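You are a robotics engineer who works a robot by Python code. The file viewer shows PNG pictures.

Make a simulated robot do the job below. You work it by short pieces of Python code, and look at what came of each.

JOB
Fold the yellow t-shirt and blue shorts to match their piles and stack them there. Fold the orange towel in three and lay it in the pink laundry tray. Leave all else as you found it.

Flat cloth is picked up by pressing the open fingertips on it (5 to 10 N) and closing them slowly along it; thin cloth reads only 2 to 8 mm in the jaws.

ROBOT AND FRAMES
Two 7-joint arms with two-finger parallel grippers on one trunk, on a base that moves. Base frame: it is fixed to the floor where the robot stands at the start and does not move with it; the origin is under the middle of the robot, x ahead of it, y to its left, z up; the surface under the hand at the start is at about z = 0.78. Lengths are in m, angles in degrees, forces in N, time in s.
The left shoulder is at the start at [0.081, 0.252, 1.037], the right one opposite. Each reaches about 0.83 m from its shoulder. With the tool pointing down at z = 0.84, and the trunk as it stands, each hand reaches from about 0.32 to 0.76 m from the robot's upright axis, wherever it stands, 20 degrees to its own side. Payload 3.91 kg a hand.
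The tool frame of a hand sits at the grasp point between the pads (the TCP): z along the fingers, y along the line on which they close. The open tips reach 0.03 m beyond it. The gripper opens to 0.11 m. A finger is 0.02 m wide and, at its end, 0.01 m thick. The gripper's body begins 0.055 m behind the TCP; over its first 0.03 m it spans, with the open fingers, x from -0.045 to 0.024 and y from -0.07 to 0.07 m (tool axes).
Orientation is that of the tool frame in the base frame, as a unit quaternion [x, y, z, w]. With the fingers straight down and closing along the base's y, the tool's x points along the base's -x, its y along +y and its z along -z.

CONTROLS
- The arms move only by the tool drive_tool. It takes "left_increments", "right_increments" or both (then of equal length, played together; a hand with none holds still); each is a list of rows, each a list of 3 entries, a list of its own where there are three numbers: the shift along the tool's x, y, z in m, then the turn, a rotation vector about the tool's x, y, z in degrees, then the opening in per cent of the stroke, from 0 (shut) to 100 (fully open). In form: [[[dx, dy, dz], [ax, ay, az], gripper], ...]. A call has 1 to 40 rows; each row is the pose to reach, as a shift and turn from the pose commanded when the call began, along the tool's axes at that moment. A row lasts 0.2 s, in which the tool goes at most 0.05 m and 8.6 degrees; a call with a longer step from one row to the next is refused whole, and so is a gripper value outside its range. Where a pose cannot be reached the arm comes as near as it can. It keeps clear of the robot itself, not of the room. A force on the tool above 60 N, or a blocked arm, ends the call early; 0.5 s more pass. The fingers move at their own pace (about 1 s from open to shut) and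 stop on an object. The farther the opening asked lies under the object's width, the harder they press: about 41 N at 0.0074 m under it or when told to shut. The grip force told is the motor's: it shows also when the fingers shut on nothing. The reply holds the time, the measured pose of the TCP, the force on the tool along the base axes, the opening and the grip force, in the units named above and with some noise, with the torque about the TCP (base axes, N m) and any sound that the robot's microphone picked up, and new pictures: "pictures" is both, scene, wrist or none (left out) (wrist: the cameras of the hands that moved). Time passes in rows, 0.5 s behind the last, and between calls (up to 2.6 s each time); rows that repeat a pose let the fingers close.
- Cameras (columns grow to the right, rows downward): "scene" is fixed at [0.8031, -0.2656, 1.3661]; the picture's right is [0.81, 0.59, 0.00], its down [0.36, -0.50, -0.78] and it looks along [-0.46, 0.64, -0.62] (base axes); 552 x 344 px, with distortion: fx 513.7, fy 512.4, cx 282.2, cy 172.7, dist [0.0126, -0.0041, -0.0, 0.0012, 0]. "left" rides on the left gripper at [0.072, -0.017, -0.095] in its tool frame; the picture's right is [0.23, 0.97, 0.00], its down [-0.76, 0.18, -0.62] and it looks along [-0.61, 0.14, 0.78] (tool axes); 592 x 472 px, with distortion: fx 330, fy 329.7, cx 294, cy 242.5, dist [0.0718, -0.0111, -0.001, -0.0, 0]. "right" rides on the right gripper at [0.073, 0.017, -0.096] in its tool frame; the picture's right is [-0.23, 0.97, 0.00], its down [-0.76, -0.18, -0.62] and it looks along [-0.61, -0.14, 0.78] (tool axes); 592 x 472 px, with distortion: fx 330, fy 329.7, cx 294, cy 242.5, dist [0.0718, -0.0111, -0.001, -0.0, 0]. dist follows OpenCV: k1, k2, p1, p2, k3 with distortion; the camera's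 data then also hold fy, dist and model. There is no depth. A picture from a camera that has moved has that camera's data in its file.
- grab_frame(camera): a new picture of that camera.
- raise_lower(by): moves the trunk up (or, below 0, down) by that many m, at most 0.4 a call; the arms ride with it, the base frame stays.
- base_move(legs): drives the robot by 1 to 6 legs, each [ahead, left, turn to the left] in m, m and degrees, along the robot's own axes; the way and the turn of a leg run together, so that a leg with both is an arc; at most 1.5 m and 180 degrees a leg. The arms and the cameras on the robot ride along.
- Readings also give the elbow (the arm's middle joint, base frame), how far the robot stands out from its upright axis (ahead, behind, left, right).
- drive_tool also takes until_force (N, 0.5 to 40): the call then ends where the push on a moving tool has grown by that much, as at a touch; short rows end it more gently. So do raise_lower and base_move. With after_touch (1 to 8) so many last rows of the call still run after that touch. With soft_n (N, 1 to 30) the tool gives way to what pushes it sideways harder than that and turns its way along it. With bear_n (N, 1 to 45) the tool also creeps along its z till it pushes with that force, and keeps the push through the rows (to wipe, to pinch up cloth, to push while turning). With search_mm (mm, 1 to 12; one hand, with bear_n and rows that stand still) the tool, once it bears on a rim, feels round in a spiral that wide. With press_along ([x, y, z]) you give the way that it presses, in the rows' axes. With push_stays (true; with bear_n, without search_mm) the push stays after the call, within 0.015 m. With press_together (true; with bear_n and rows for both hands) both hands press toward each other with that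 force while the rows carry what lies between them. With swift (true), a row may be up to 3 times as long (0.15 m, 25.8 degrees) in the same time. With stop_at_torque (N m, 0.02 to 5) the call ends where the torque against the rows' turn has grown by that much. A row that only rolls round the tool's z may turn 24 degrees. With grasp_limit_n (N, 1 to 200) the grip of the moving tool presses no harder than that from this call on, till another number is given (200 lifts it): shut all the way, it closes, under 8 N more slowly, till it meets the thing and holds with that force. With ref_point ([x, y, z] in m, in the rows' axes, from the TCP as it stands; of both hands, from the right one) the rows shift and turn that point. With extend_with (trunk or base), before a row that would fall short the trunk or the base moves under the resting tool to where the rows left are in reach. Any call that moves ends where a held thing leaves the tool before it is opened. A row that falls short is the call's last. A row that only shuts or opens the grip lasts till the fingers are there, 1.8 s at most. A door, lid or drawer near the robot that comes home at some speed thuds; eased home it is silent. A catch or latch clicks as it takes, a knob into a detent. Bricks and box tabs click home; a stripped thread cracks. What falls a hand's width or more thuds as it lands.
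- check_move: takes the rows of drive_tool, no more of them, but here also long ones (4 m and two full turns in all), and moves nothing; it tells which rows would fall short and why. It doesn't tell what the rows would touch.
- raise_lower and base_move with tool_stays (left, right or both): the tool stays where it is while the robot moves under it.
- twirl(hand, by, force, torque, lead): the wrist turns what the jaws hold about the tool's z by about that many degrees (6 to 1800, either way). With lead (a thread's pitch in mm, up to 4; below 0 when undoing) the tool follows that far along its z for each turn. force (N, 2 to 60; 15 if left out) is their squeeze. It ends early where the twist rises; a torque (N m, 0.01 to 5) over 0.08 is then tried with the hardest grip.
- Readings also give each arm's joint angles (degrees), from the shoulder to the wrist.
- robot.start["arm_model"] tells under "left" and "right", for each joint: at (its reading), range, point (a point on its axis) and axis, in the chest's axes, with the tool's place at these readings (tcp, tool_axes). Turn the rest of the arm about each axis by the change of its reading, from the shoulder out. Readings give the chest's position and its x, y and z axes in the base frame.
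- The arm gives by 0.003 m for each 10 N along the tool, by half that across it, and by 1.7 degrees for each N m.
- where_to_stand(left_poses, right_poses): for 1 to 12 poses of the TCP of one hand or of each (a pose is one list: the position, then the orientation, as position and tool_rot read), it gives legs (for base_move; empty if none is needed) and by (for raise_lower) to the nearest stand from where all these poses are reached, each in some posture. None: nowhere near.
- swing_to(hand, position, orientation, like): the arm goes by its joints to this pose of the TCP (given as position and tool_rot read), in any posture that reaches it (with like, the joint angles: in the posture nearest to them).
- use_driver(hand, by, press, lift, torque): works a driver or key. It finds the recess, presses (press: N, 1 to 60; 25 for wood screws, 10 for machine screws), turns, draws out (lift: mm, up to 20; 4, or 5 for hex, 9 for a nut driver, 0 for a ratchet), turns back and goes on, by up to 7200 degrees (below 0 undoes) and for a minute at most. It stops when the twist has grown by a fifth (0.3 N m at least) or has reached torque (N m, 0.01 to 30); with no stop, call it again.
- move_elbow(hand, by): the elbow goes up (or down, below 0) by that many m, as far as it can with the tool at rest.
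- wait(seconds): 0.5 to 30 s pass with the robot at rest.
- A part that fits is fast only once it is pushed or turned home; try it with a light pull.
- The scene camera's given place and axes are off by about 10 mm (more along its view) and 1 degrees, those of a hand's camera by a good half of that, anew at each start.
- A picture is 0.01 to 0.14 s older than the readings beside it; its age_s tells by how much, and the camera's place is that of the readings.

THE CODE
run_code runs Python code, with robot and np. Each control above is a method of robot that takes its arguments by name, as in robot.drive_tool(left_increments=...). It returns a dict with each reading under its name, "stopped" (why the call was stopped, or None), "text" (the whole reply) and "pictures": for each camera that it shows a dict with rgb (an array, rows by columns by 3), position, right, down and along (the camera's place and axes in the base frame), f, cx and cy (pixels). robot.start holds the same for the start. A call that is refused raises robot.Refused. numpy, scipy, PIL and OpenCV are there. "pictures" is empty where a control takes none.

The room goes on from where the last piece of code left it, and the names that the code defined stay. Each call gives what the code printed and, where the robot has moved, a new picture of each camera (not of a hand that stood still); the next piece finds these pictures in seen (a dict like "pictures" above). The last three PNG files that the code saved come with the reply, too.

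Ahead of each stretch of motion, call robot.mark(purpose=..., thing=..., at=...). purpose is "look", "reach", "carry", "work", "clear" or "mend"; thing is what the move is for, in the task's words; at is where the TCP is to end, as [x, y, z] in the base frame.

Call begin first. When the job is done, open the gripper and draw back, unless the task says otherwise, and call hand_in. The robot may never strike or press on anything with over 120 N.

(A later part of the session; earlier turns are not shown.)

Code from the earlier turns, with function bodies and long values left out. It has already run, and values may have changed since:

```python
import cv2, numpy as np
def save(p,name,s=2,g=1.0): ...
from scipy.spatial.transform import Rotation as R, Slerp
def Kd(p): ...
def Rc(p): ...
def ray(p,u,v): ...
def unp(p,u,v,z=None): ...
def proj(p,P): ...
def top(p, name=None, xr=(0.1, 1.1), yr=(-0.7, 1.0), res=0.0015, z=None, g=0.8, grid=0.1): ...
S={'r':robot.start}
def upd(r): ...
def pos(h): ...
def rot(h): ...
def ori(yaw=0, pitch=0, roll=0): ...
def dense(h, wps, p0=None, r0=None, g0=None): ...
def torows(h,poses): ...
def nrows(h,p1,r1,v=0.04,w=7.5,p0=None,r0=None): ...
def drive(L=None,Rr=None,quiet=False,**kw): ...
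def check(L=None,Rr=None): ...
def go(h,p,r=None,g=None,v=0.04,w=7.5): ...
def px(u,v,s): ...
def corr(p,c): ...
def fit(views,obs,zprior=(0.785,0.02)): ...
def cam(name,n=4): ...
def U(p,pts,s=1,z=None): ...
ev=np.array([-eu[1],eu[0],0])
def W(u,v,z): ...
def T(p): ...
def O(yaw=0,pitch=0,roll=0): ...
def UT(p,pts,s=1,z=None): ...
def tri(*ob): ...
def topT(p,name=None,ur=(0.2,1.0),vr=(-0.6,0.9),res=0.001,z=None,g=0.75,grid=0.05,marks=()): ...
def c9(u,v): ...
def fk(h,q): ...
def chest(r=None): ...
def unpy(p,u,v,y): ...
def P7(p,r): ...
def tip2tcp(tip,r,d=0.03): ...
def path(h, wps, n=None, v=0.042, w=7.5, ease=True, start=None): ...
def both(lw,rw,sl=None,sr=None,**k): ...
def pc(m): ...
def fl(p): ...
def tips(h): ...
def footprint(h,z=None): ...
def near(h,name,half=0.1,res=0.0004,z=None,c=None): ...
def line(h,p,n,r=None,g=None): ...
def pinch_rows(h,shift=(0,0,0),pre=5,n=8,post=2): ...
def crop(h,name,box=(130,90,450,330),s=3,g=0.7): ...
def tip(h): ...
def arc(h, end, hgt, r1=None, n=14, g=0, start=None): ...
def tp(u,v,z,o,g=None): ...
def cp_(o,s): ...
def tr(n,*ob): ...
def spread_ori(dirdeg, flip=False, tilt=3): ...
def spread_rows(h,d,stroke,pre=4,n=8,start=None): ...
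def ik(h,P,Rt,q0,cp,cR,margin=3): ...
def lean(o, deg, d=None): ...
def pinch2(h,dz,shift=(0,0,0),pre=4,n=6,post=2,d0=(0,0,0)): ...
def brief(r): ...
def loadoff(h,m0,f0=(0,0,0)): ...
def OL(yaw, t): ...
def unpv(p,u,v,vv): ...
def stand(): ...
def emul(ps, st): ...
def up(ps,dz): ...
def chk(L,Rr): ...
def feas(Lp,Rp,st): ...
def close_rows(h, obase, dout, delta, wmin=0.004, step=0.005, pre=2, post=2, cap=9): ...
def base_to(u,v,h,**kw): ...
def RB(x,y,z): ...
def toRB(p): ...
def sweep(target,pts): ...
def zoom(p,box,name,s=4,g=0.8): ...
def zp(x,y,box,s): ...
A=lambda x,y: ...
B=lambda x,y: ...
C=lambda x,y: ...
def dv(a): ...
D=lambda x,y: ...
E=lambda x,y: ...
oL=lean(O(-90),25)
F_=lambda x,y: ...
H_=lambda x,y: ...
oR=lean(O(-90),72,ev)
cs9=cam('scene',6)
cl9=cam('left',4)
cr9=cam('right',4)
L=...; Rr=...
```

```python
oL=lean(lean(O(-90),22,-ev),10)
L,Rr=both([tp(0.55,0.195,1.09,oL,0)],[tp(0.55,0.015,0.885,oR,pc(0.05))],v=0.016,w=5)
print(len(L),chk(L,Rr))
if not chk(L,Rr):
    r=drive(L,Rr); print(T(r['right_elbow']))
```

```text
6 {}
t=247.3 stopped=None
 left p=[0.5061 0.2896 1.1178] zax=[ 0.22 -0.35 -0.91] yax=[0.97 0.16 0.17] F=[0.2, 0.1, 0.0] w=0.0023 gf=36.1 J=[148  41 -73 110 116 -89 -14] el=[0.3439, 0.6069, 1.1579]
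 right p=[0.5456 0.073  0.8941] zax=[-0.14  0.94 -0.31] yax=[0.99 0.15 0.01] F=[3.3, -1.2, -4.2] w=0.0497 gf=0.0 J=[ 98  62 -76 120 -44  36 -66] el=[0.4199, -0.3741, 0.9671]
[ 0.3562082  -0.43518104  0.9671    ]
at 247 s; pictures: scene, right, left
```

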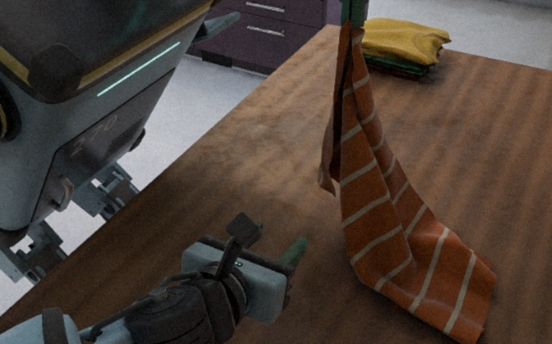

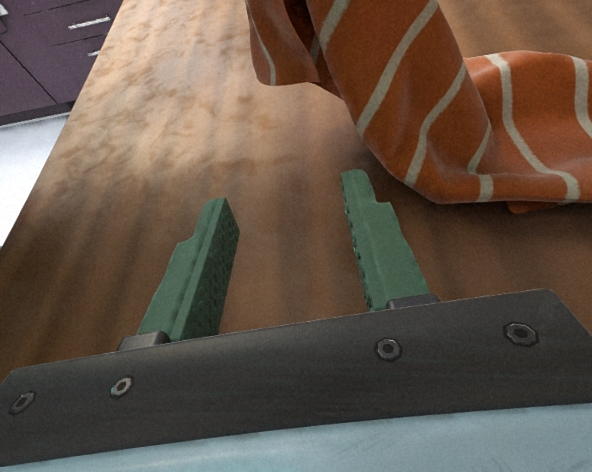

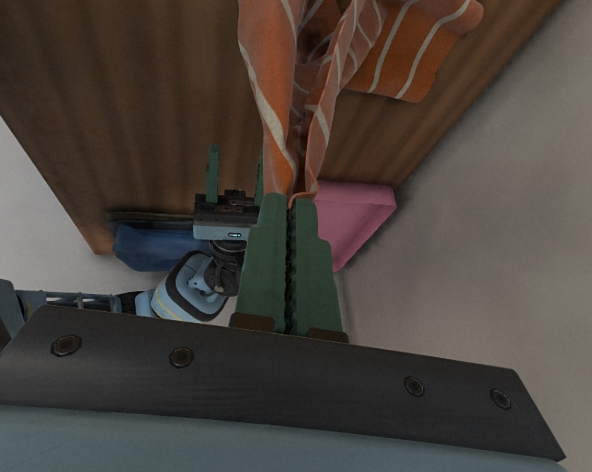

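```python
cs9=cam('scene',8); cl9=cam('left',4); cr9=cam('right',6)
zoom(cr9,(220,0,400,140),'a.png',6,0.6); zoom(cs9,(290,100,390,220),'b.png',8,0.55)
```

```text
at 248 s; pictures: a.png, b.png
```

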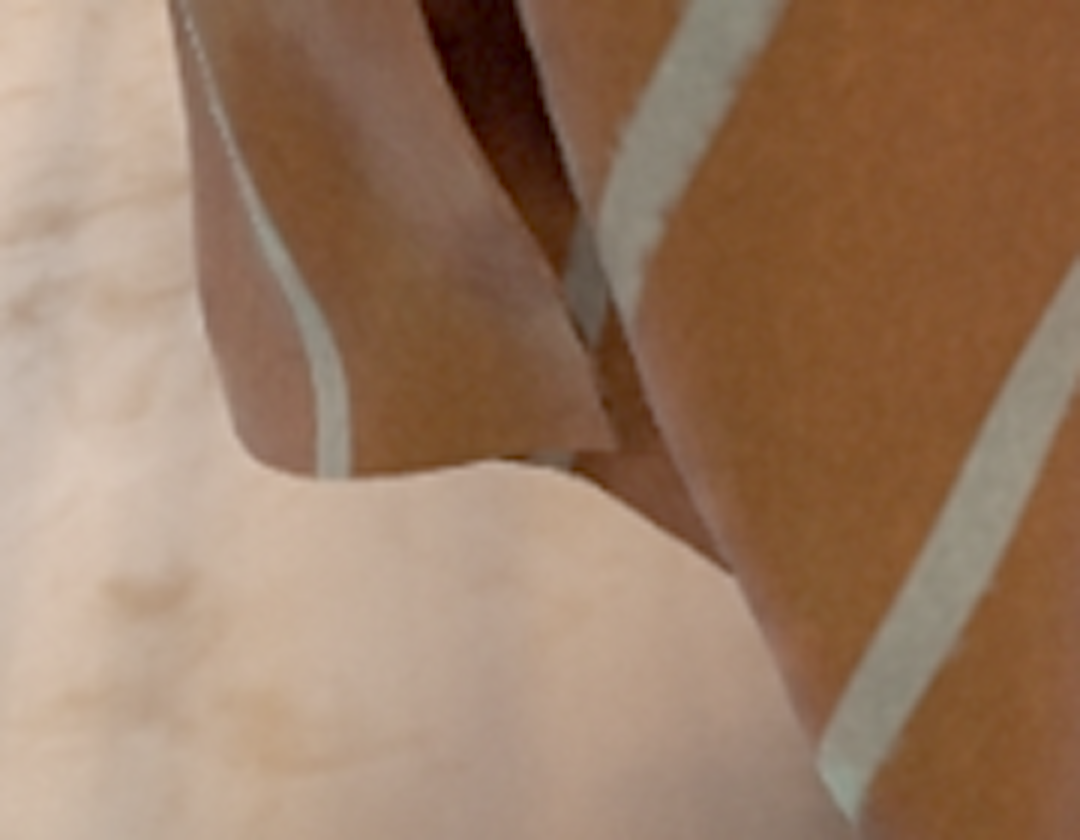

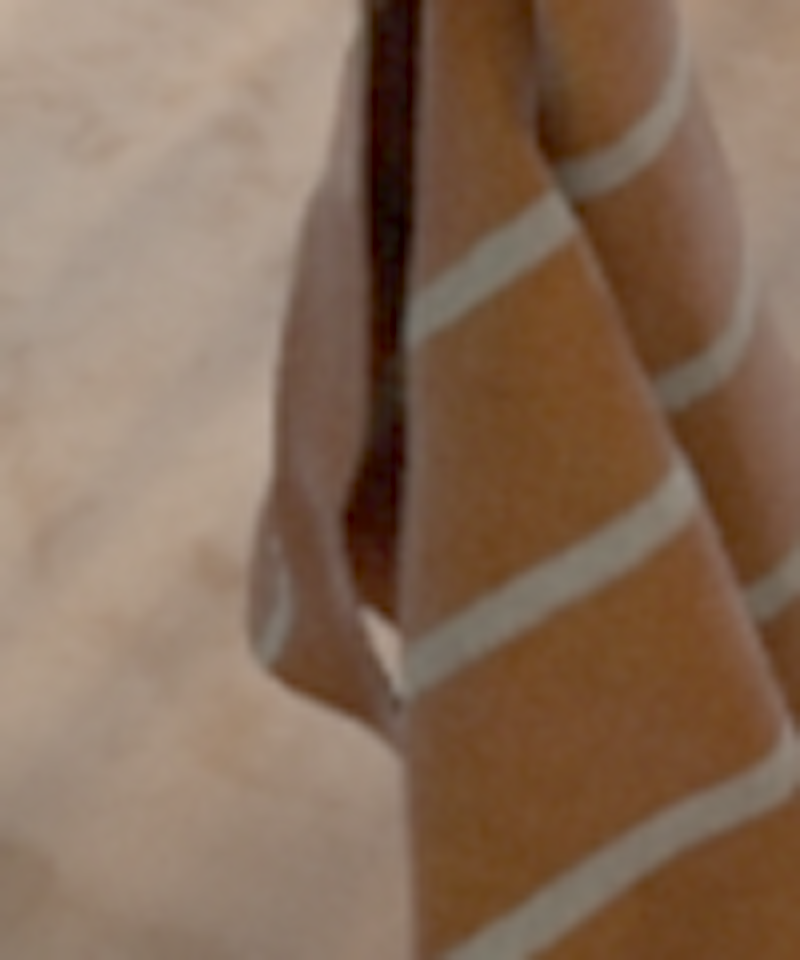

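```python
I_=lambda x,y: zp(x,y,(220,0),6); J_=lambda x,y: zp(x,y,(290,100),8)
print('tip in scene L',proj(cs9,tip('left')),'R',[proj(cs9,tip('right')+rot('right').apply([0,0.03,0]))])
tr('s1 end',(cr9,I_(335,478)),(cs9,J_(265,662)))
tr('d',(cr9,I_(618,450)),(cs9,J_(415,765)))
tr('edge bend',(cr9,I_(470,130)),(cs9,J_(342,520)))
tr('main s4',(cr9,I_(625,300)),(cs9,J_(405,680)))
tr('main s5',(cr9,I_(840,790)),(cs9,J_(420,985)))
zoom(cs9,(260,0,420,300),'b.png',4,0.55)
for vv in (0.14,0.16,0.18,0.20,0.22):
    print(vv,'d',np.round(T(unpv(cr9,*I_(618,450),vv)),3),'s1',np.round(T(unpv(cr9,*I_(335,478),vv)),3),'| scene d',np.round(T(unpv(cs9,*J_(415,765),vv)),3),'s1',np.round(T(unpv(cs9,*J_(265,662),vv)),3))
```

```text
tip in scene L [346.27139954  22.84100957] R [array([300.676001  , 240.06267389])]
s1 end [0.541 0.175 0.845] [np.float64(4.6), np.float64(2.3)]
d [0.578 0.16  0.847] [np.float64(5.7), np.float64(2.8)]
edge bend [0.562 0.164 0.889] [np.float64(4.2), np.float64(1.8)]
main s4 [0.579 0.151 0.871] [np.float64(1.7), np.float64(0.8)]
main s5 [0.596 0.129 0.819] [np.float64(1.0), np.float64(0.5)]
0.14 d [0.589 0.048 0.863] s1 [0.558 0.053 0.867] | scene d [0.601 0.047 0.862] s1 [0.572 0.051 0.874]
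0.16 d [0.593 0.068 0.851] s1 [0.559 0.074 0.856] | scene d [0.598 0.067 0.843] s1 [0.567 0.072 0.856]
0.18 d [0.597 0.088 0.839] s1 [0.56  0.094 0.845] | scene d [0.595 0.088 0.824] s1 [0.563 0.093 0.838]
0.2 d [0.601 0.107 0.827] s1 [0.56  0.114 0.833] | scene d [0.592 0.109 0.806] s1 [0.559 0.114 0.819]
0.22 d [0.604 0.127 0.816] s1 [0.561 0.134 0.822] | scene d [0.589 0.13  0.787] s1 [0.555 0.135 0.801]
at 248 s; pictures: b.png
```

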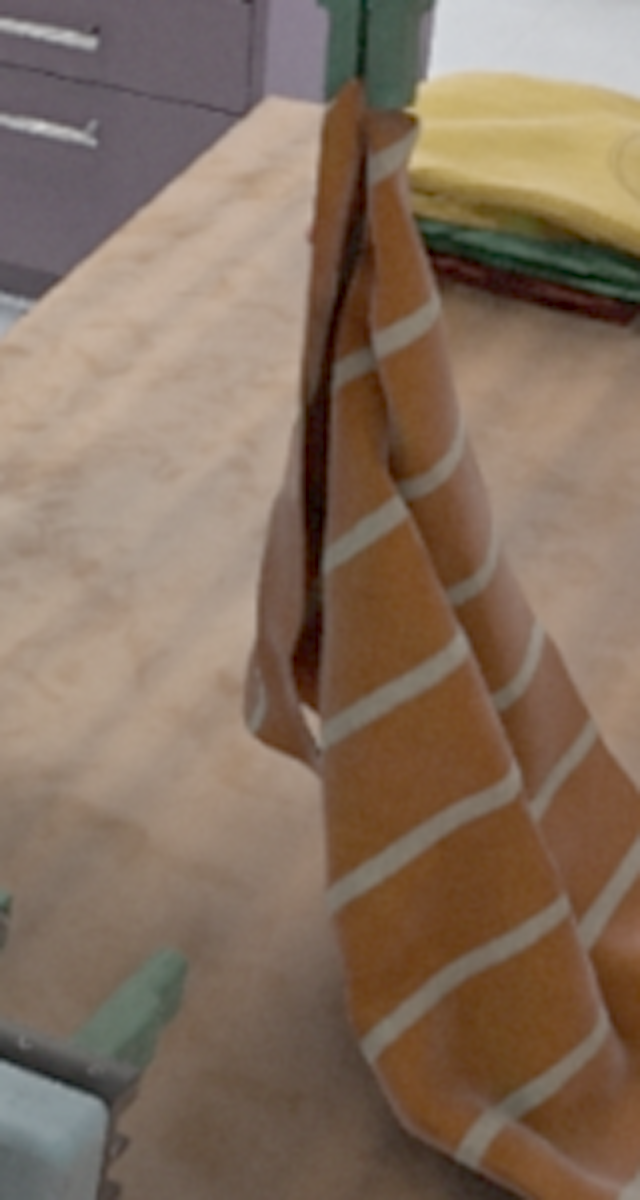

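```python
for yaw,b,a,v in [(-125,25,5,0.125),(-125,32,5,0.125),(-125,35,0,0.13)]:
    oL=lean(lean(O(yaw),b,-ev),a)
    L=path('left',[tp(0.555,v,1.095,oL,0)],v=0.014,w=5)
    c=chk(L,None); print(yaw,b,a,v,len(L),c)
    if not c: break
if not c:
    r=drive(L)
```

```text
-125 25 5 0.125 8 {}
t=250.4 stopped=None
 left p=[0.5242 0.2223 1.1212] zax=[ 0.15 -0.4  -0.9 ] yax=[ 0.87 -0.39  0.31] F=[-0.1, 0.0, -0.2] w=0.0023 gf=34.9 J=[144  29 -70 102 115 -89 -44] el=[0.3921, 0.554, 1.1547]
 right p=[0.5456 0.0732 0.8941] zax=[-0.14  0.94 -0.31] yax=[0.99 0.15 0.01] F=[3.1, -1.0, -4.1] w=0.0497 gf=0.1 J=[ 98  62 -76 120 -44  36 -66] el=[0.4198, -0.374, 0.9681]
at 250 s; pictures: scene, left
```

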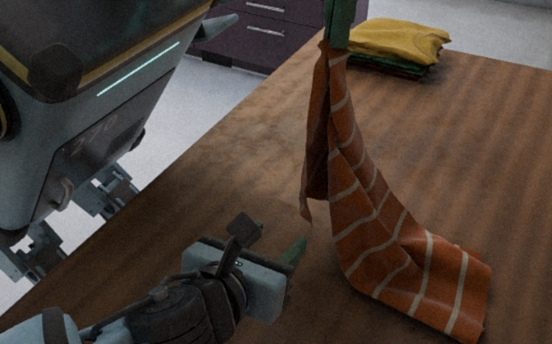

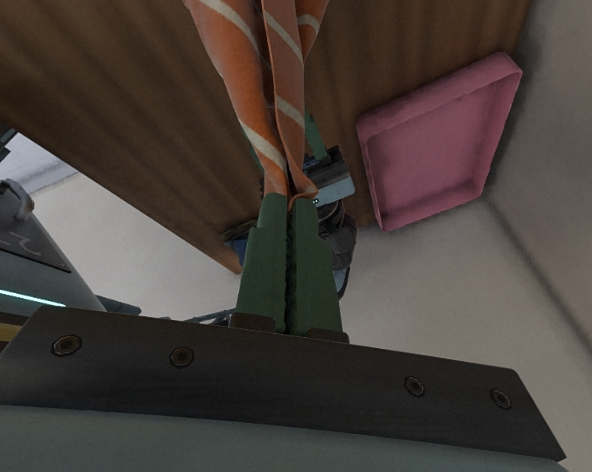

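```python
cs10=cam('scene',8); cr10=cam('right',6); CL_TRAY=cam('left',4)
zoom(cr10,(180,0,420,260),'a.png',4,0.6); zoom(cs10,(260,140,370,280),'b.png',8,0.55)
```

```text
at 252 s; pictures: a.png, b.png
```

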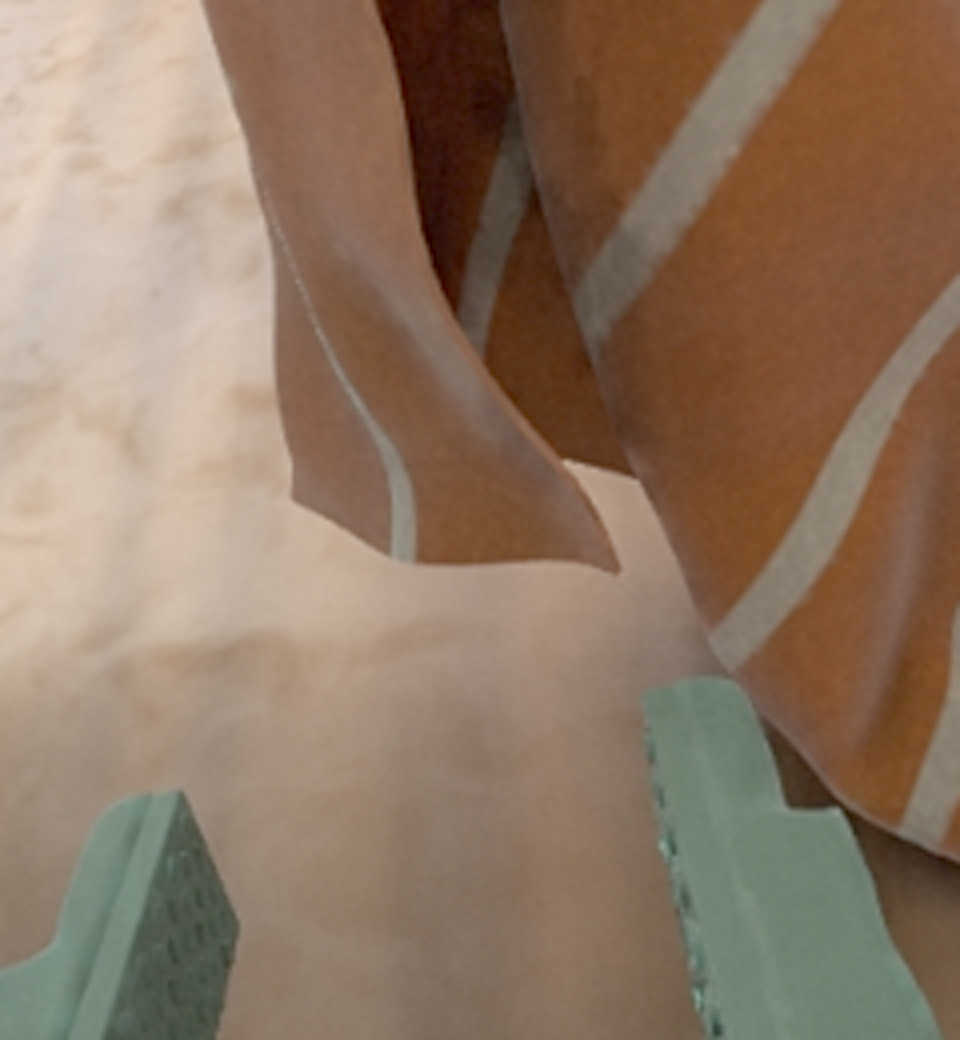

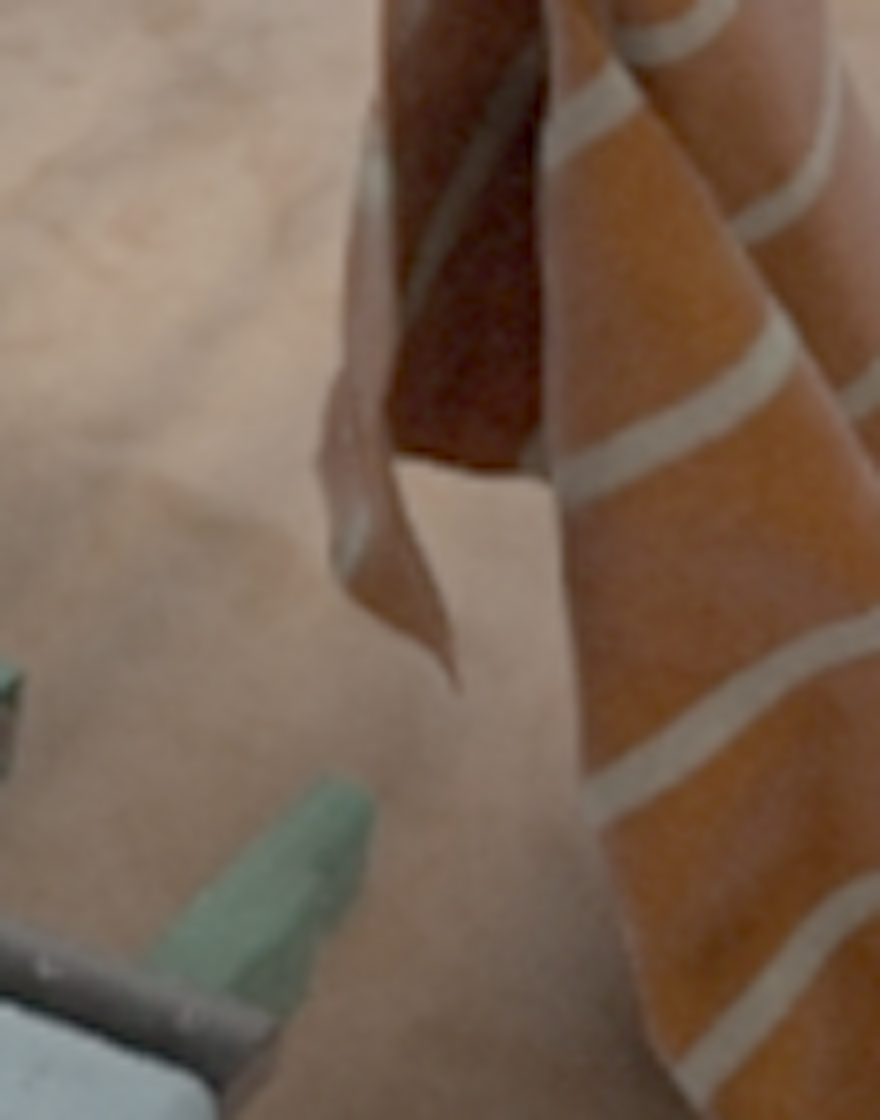

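```python
K_=lambda x,y: zp(x,y,(180,0),4); M_=lambda x,y: zp(x,y,(260,140),8)
w=S['r']['right_gripper_width'];Mr=rot('right');t=tip('right')
ft=t+Mr.apply([0.008,w/2,0]); print('true fingertip',T(ft))
bR=np.array(K_(648,690))-proj(cr10,ft); bS=np.array(M_(328,778))-proj(cs10,ft); print(bR,bS)
def tb(n,a,b,k=1.0): return tr(n,(cr10,np.array(K_(*a))-bR*k),(cs10,np.array(M_(*b))-bS))
tr('tip raw',(cr10,K_(648,690)),(cs10,M_(328,778)))
for k in(0,0.7,1):
    pd=tb('d',(620,573),(460,692),k); ps=tb('s1',(403,562),(345,578),k); pe=tb('edge',(425,250),(388,410),k)
    pm=tb('main s4',(585,315),(560,490),k); pm5=tb('main s5',(722,655),(590,810),k)
```

```text
true fingertip [0.5753822  0.01779939 0.8925839 ]
[-6.30872183  3.05687012] [2.53101569 3.82591805]
tip raw [0.574 0.03  0.876] [np.float64(4.3), np.float64(1.6)]
d [0.574 0.075 0.859] [np.float64(0.6), np.float64(0.2)]
s1 [0.539 0.104 0.846] [np.float64(0.1), np.float64(0.0)]
edge [0.555 0.084 0.906] [np.float64(2.8), np.float64(1.0)]
main s4 [0.575 0.112 0.876] [np.float64(0.2), np.float64(0.1)]
main s5 [0.591 0.098 0.816] [np.float64(0.8), np.float64(0.4)]
d [0.576 0.07  0.865] [np.float64(1.0), np.float64(0.4)]
s1 [0.543 0.095 0.854] [np.float64(1.1), np.float64(0.5)]
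edge [0.557 0.08  0.91 ] [np.float64(4.5), np.float64(1.5)]
main s4 [0.577 0.107 0.88 ] [np.float64(1.3), np.float64(0.5)]
main s5 [0.593 0.092 0.824] [np.float64(0.7), np.float64(0.3)]
d [0.577 0.067 0.867] [np.float64(1.1), np.float64(0.4)]
s1 [0.545 0.092 0.858] [np.float64(1.6), np.float64(0.7)]
edge [0.558 0.079 0.911] [np.float64(5.2), np.float64(1.7)]
main s4 [0.578 0.105 0.882] [np.float64(1.7), np.float64(0.7)]
main s5 [0.594 0.089 0.827] [np.float64(0.7), np.float64(0.3)]
at 252 s; pictures: none, as the robot has not moved
```

```python
robot.mark(purpose='reach',thing='orange towel (second corner)',at=fl(W(0.569,0.059,0.879)))
oR=R.from_euler('z',25,degrees=True)*lean(O(-90),72,ev)
fin=np.array([0.557,0.085,0.871]); za=T(oR.apply([0,0,1])); pre=fin-0.035*za; print(pre)
Rr=path('right',[tp(*pre,oR,pc(0.042))],v=0.015,w=6)
c=chk(None,Rr); print(len(Rr),c)
if not c:
    r=drive(None,Rr); print(T(r['right_elbow']))
    cs11=cam('scene',6); cr11=cam('right',4)
    zoom(cr11,(180,0,420,260),'a.png',4,0.6); zoom(cs11,(260,140,370,280),'b.png',8,0.55)
```

```text
[0.57106768 0.05483175 0.88181559]
5 {}
t=253.4 stopped=None
 left p=[0.5241 0.2222 1.1214] zax=[ 0.15 -0.4  -0.9 ] yax=[ 0.87 -0.39  0.31] F=[-0.3, 0.2, 0.3] w=0.0023 gf=35.5 J=[144  29 -69 102 115 -89 -44] el=[0.3921, 0.554, 1.1541]
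 right p=[0.5706 0.1199 0.8912] zax=[-0.54  0.79 -0.3 ] yax=[ 0.83  0.56 -0.  ] F=[2.3, -0.2, -4.6] w=0.0437 gf=0.1 J=[102  42 -75  95 -36  66 -80] el=[0.4919, -0.28, 0.9469]
[ 0.44204224 -0.35350285  0.9469    ]
at 254 s; pictures: scene, right, a.png, b.png
```

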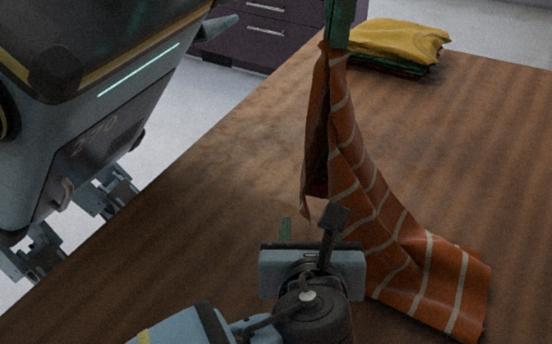

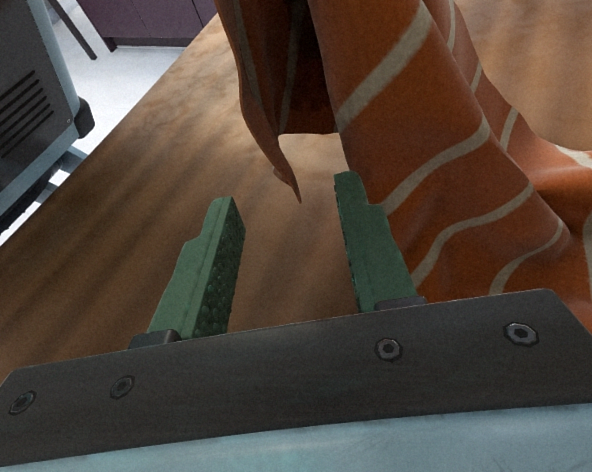

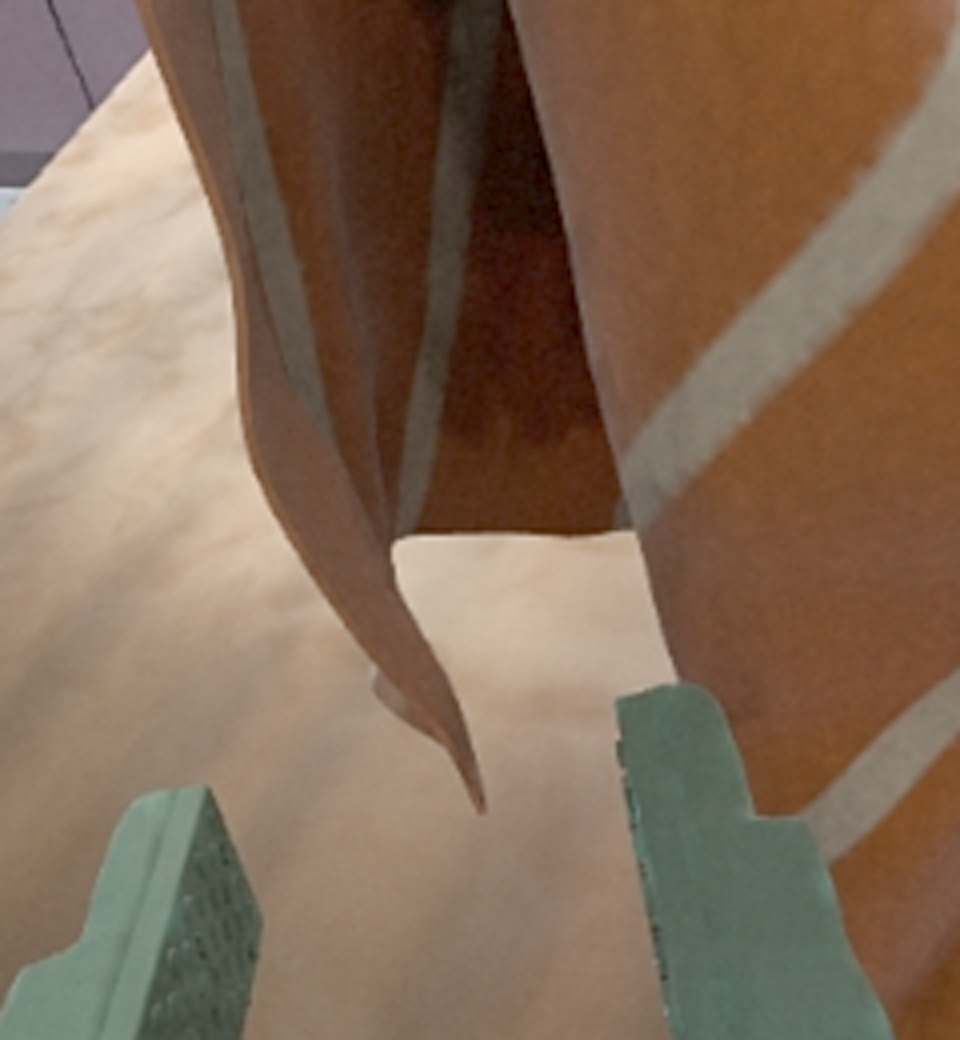

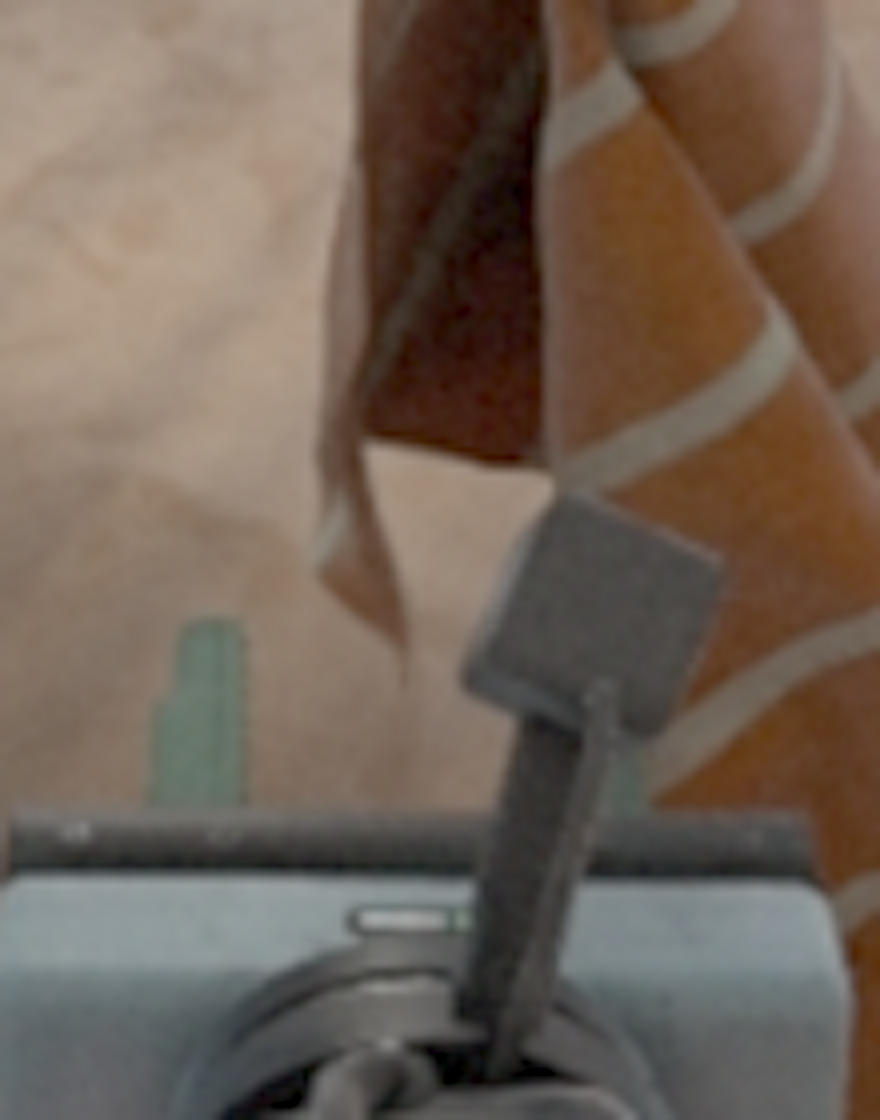

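```python
cs11b=cam('scene',6); cr11b=cam('right',4)
print(np.abs(cr11b['rgb'].astype(int)-cr11['rgb']).mean())
zoom(cr11b,(180,0,420,260),'a.png',4,0.6); zoom(cs11b,(260,140,370,280),'b.png',8,0.55)
w=S['r']['right_gripper_width'];Mr=rot('right');t=tip('right')
ft=t+Mr.apply([0.008,-w/2,0]); print('true fingertip',T(ft))
bR=np.array(K_(205,788))-proj(cr11,ft); bS=np.array(M_(243,622))-proj(cs11,ft); print(bR,bS)
def tb(n,a,b,k=1.0):
    p=tri((cr11,np.array(K_(*a))-bR*k),(cs11,np.array(M_(*b))-bS)); print(n,np.round(T(p),3),'tool',np.round(Mr.inv().apply(p-t),4)); return p
for k in(0,1):
    pd=tb('d',(484,812),(404,688),k); ps=tb('s1',(372,678),(320,565),k)
p=tri((cr10,K_(620,573)),(cr11,K_(484,812)));print(T(p),Mr.inv().apply(p-t))
```

```text
1.939400337837838
true fingertip [0.54933887 0.0478943  0.88977718]
[-7.64680203  6.01952666] [0.11098525 4.64181559]
d [0.577 0.049 0.886] tool [ 0.0017  0.0042 -0.009 ]
s1 [0.551 0.075 0.878] tool [ 0.0044 -0.0093  0.026 ]
d [0.569 0.07  0.865] tool [-0.0124  0.0054  0.0185]
s1 [0.543 0.092 0.862] tool [-0.0052 -0.0086  0.0493]
[0.57257204 0.0565358  0.87545798] [-0.00622052  0.00288529  0.00233179]
at 254 s; pictures: a.png, b.png
```

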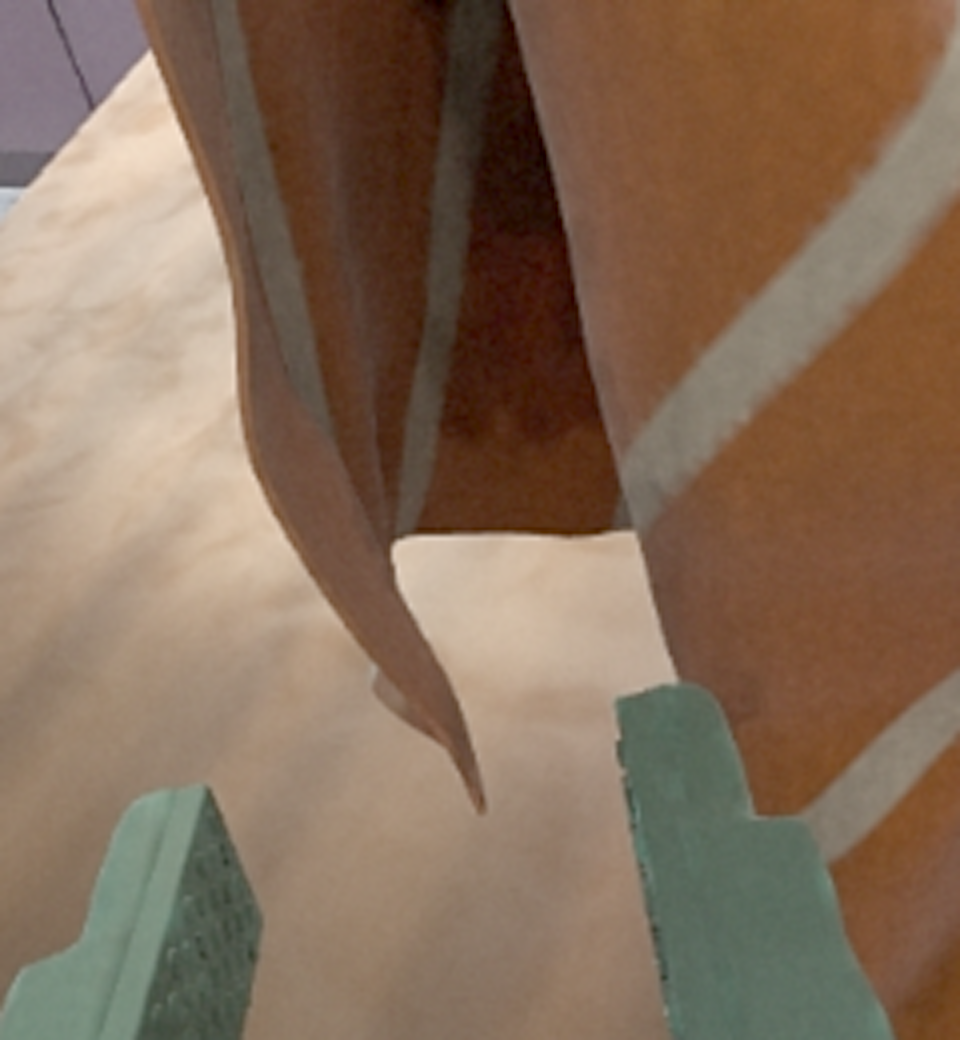

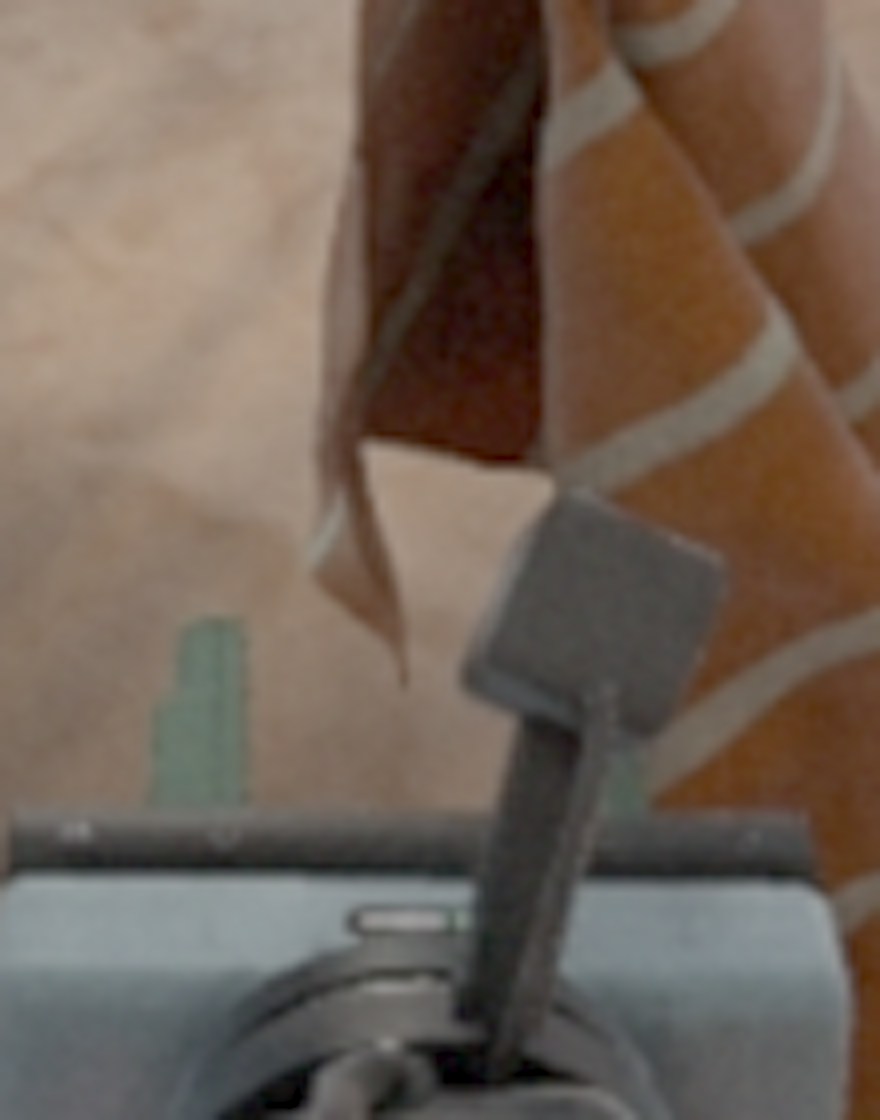

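```python
p=pos('right')+Mr.apply([0.0,-0.002,0.04])
Rr=path('right',[(p,oR,pc(0.036))],v=0.014)
r=drive(None,Rr)
cs12=cam('scene',6); cr12=cam('right',4)
zoom(cr12,(180,60,420,320),'a.png',4,0.6); zoom(cs12,(260,140,370,280),'b.png',8,0.55)
```

```text
t=254.7 stopped=None
 left p=[0.5242 0.2223 1.1213] zax=[ 0.15 -0.4  -0.9 ] yax=[ 0.87 -0.39  0.31] F=[-0.4, 0.2, 0.0] w=0.0023 gf=35.2 J=[144  29 -69 102 115 -89 -44] el=[0.3921, 0.554, 1.1541]
 right p=[0.5476 0.1498 0.8789] zax=[-0.53  0.79 -0.31] yax=[ 0.83  0.56 -0.  ] F=[2.4, -0.6, -5.0] w=0.0377 gf=0.0 J=[101  39 -76  99 -39  60 -77] el=[0.496, -0.269, 0.939]
at 255 s; pictures: scene, right, a.png, b.png
```

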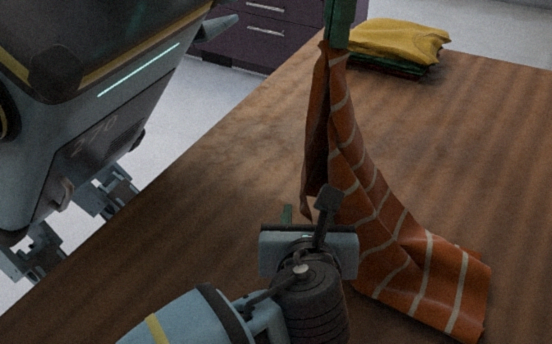

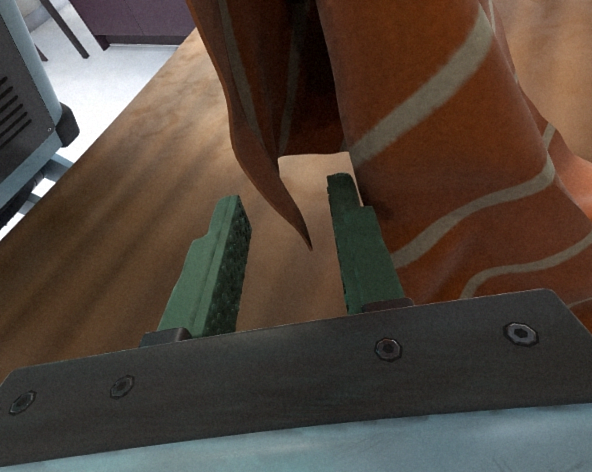

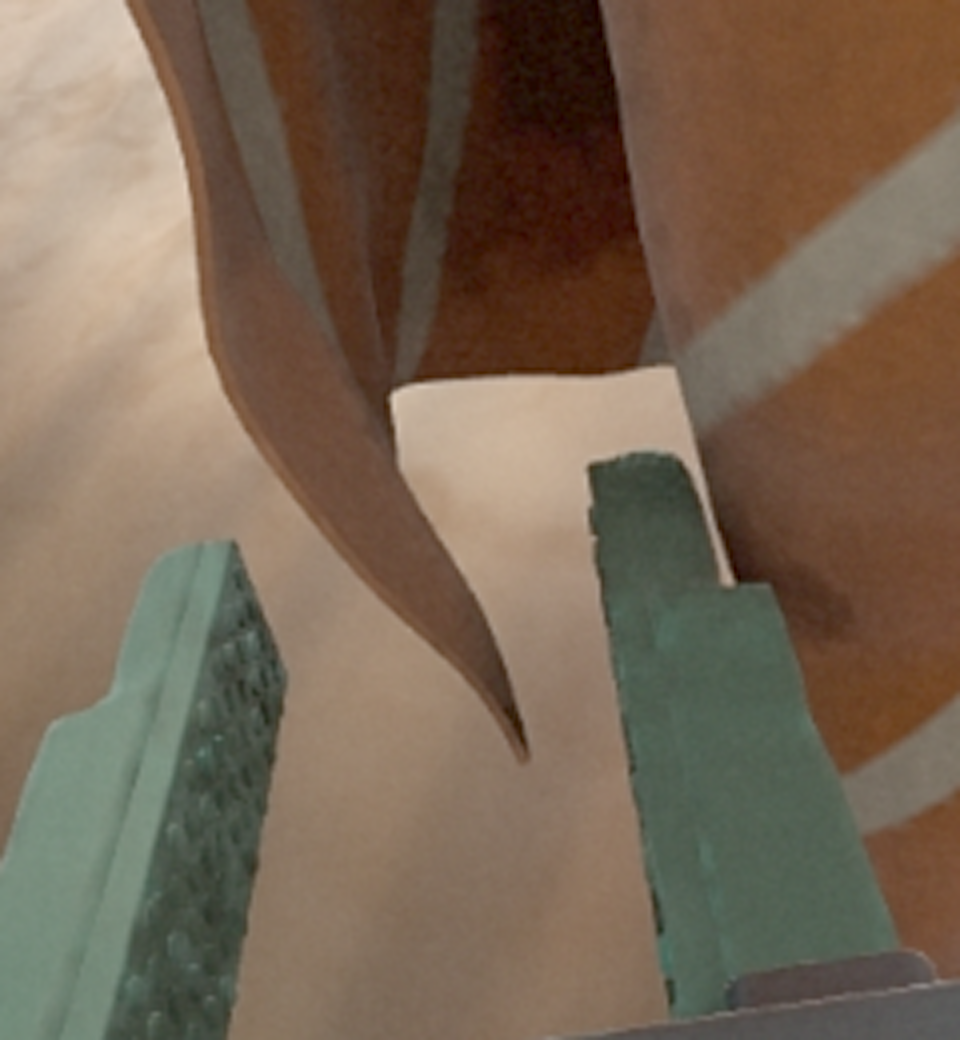

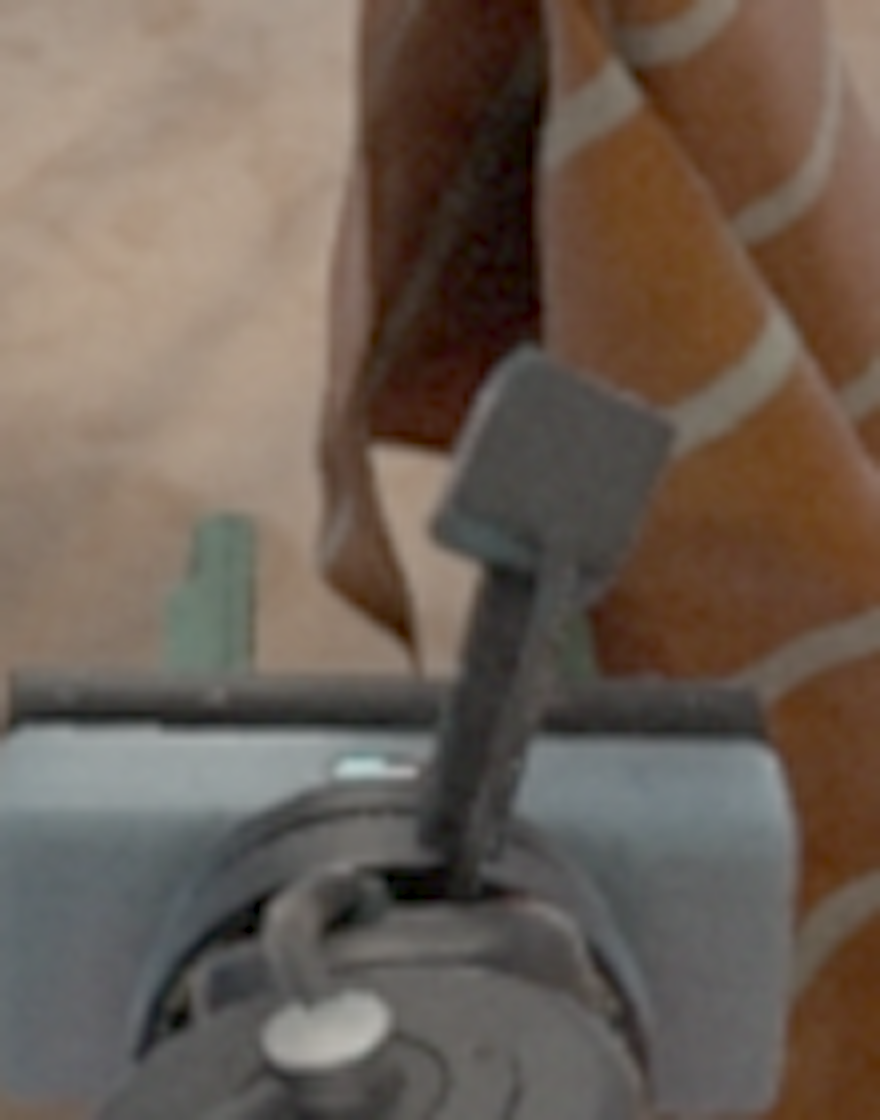

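```python
N_=lambda x,y: zp(x,y,(180,60),4)
Mr=rot('right');t=tip('right')
for k in(0,1):
    p=tri((cr11,np.array(K_(484,812))-bR*k),(cr12,np.array(N_(526,762))-bR*k));print(T(p),np.round(Mr.inv().apply(p-t),4))
```

```text
[0.56614681 0.0676554  0.86253413] [-0.0142  0.004  -0.021 ]
[0.56964445 0.06983988 0.86529297] [-0.0114  0.0081 -0.0213]
at 255 s; pictures: none, as the robot has not moved
```

```python
robot.mark(purpose='work',thing='orange towel (second corner)',at=fl(pos('right')))
p=pos('right')+Mr.apply([-0.002,0.001,0.001])
Rr=dense('right',[(p,oR,0,4),(p,oR,0,2)])
r=drive(None,Rr)
cs13=cam('scene',4); cr13=cam('right',4)
zoom(cr13,(180,60,420,320),'a.png',4,0.6)
print(np.linalg.norm(tip('left')-tip('right')),T(tip('left')),T(tip('right')))
```

```text
t=256.0 stopped=None
 left p=[0.5242 0.2223 1.1212] zax=[ 0.15 -0.4  -0.9 ] yax=[ 0.87 -0.39  0.31] F=[-0.5, 0.1, 0.0] w=0.0023 gf=35.2 J=[144  29 -69 102 115 -89 -44] el=[0.3921, 0.554, 1.1541]
 right p=[0.5488 0.151  0.8769] zax=[-0.53  0.79 -0.31] yax=[0.83 0.56 0.  ] F=[2.3, -0.6, -4.8] w=0.0021 gf=21.6 J=[101  39 -76  98 -39  61 -78] el=[0.4961, -0.266, 0.937]
   ! left_mean force : [-0.19, 0.11, 0.09]
   ! right_mean force : [2.23, -0.62, -4.68]
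0.22922746051360093 [0.55493802 0.12499891 1.09406376] [0.55358174 0.08914781 0.86766127]
at 256 s; pictures: scene, right, a.png
```

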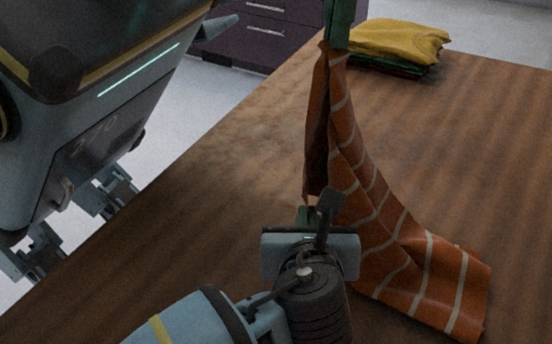

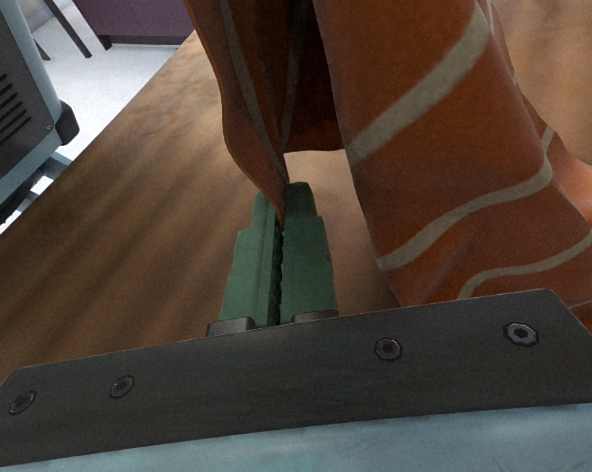

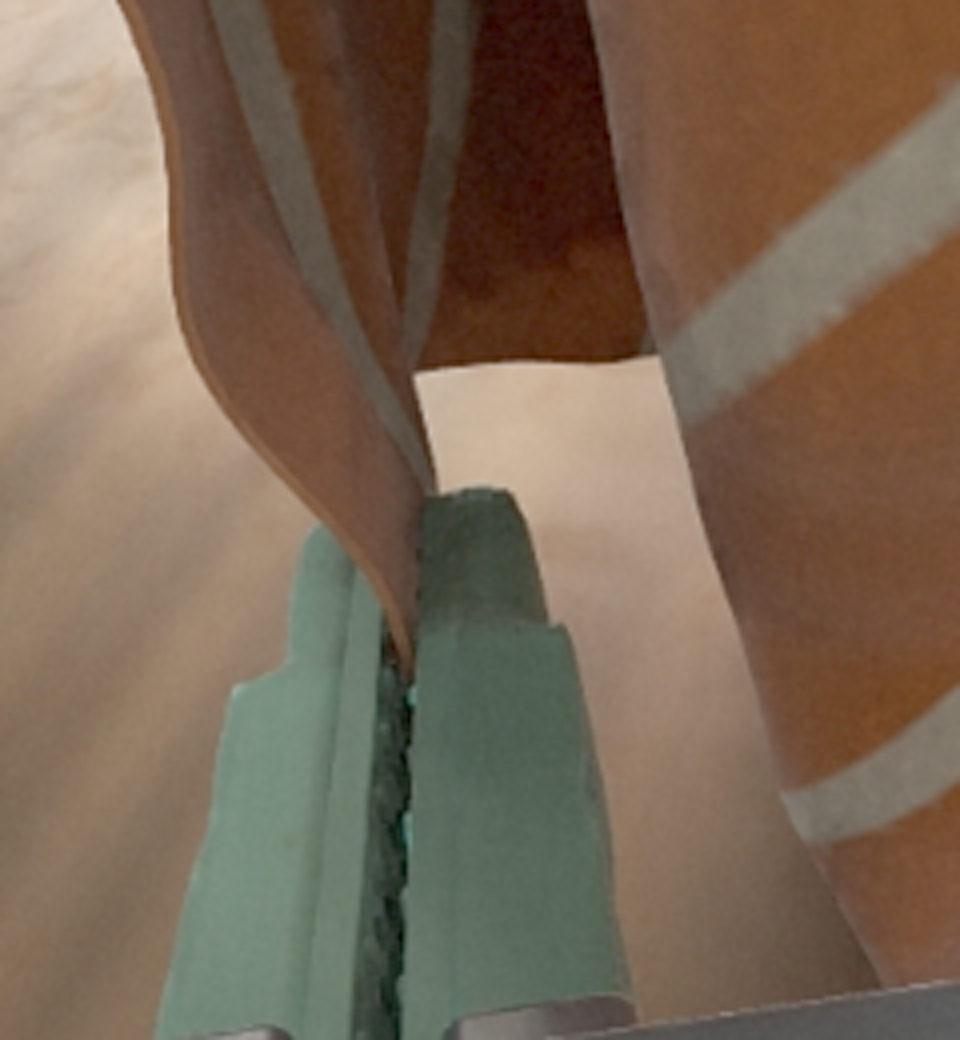

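```python
st=stand(); vc=0.11; hw=0.115
def pr(u,z,t,vc=vc,hw=hw,g=0,side=0):
    return tp(u,vc+hw,z,lean(lean(O(-90),side,-ev),t),g),tp(u,vc-hw,z,lean(lean(O(-90),side,ev),t),g)
def fz(u,z,t,st=st,**k):
    a,b=pr(u,z,t,**k); c=chk([a],[b]); return ''.join(h[0].upper() for h in c) or '.'
print('hang');
for u,z in[(0.80,1.32),(0.76,1.32),(0.72,1.32),(0.70,1.22),(0.62,1.15),(0.55,1.08),(0.48,1.0),(0.44,0.96),(0.41,0.94),(0.38,0.92),(0.5,0.9),(0.6,0.80),(0.43,0.80),(0.78,0.78),(0.80,0.78)]:
    print(u,z,[(t,fz(u,z,t)) for t in(-45,-30,-15,0,15,30,45,60)])
```

```text
hang
0.8 1.32 [(-45, 'LR'), (-30, 'LR'), (-15, 'LR'), (0, 'LR'), (15, 'LR'), (30, 'LR'), (45, 'LR'), (60, '.')]
0.76 1.32 [(-45, 'LR'), (-30, 'LR'), (-15, 'LR'), (0, 'LR'), (15, 'LR'), (30, 'LR'), (45, '.'), (60, '.')]
0.72 1.32 [(-45, 'LR'), (-30, 'LR'), (-15, 'LR'), (0, 'LR'), (15, 'LR'), (30, 'LR'), (45, '.'), (60, '.')]
0.7 1.22 [(-45, 'LR'), (-30, 'LR'), (-15, 'LR'), (0, 'LR'), (15, '.'), (30, '.'), (45, '.'), (60, '.')]
0.62 1.15 [(-45, 'LR'), (-30, 'LR'), (-15, '.'), (0, '.'), (15, '.'), (30, '.'), (45, 'R'), (60, 'LR')]
0.55 1.08 [(-45, 'LR'), (-30, '.'), (-15, '.'), (0, '.'), (15, '.'), (30, 'LR'), (45, 'LR'), (60, 'LR')]
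0.48 1.0 [(-45, '.'), (-30, '.'), (-15, '.'), (0, '.'), (15, 'LR'), (30, 'LR'), (45, 'LR'), (60, 'LR')]
0.44 0.96 [(-45, '.'), (-30, '.'), (-15, '.'), (0, '.'), (15, 'LR'), (30, 'LR'), (45, 'LR'), (60, 'LR')]
0.41 0.94 [(-45, '.'), (-30, '.'), (-15, '.'), (0, 'R'), (15, 'LR'), (30, 'LR'), (45, 'LR'), (60, 'LR')]
0.38 0.92 [(-45, '.'), (-30, '.'), (-15, '.'), (0, 'L'), (15, 'LR'), (30, 'LR'), (45, 'LR'), (60, 'LR')]
0.5 0.9 [(-45, '.'), (-30, '.'), (-15, '.'), (0, '.'), (15, '.'), (30, 'L'), (45, 'LR'), (60, 'LR')]
0.6 0.8 [(-45, '.'), (-30, '.'), (-15, '.'), (0, '.'), (15, '.'), (30, '.'), (45, '.'), (60, '.')]
0.43 0.8 [(-45, '.'), (-30, '.'), (-15, '.'), (0, '.'), (15, 'LR'), (30, 'LR'), (45, 'LR'), (60, 'LR')]
0.78 0.78 [(-45, 'LR'), (-30, 'LR'), (-15, 'LR'), (0, '.'), (15, '.'), (30, '.'), (45, '.'), (60, '.')]
0.8 0.78 [(-45, 'LR'), (-30, 'LR'), (-15, 'LR'), (0, '.'), (15, '.'), (30, '.'), (45, '.'), (60, '.')]
at 256 s; pictures: scene
```

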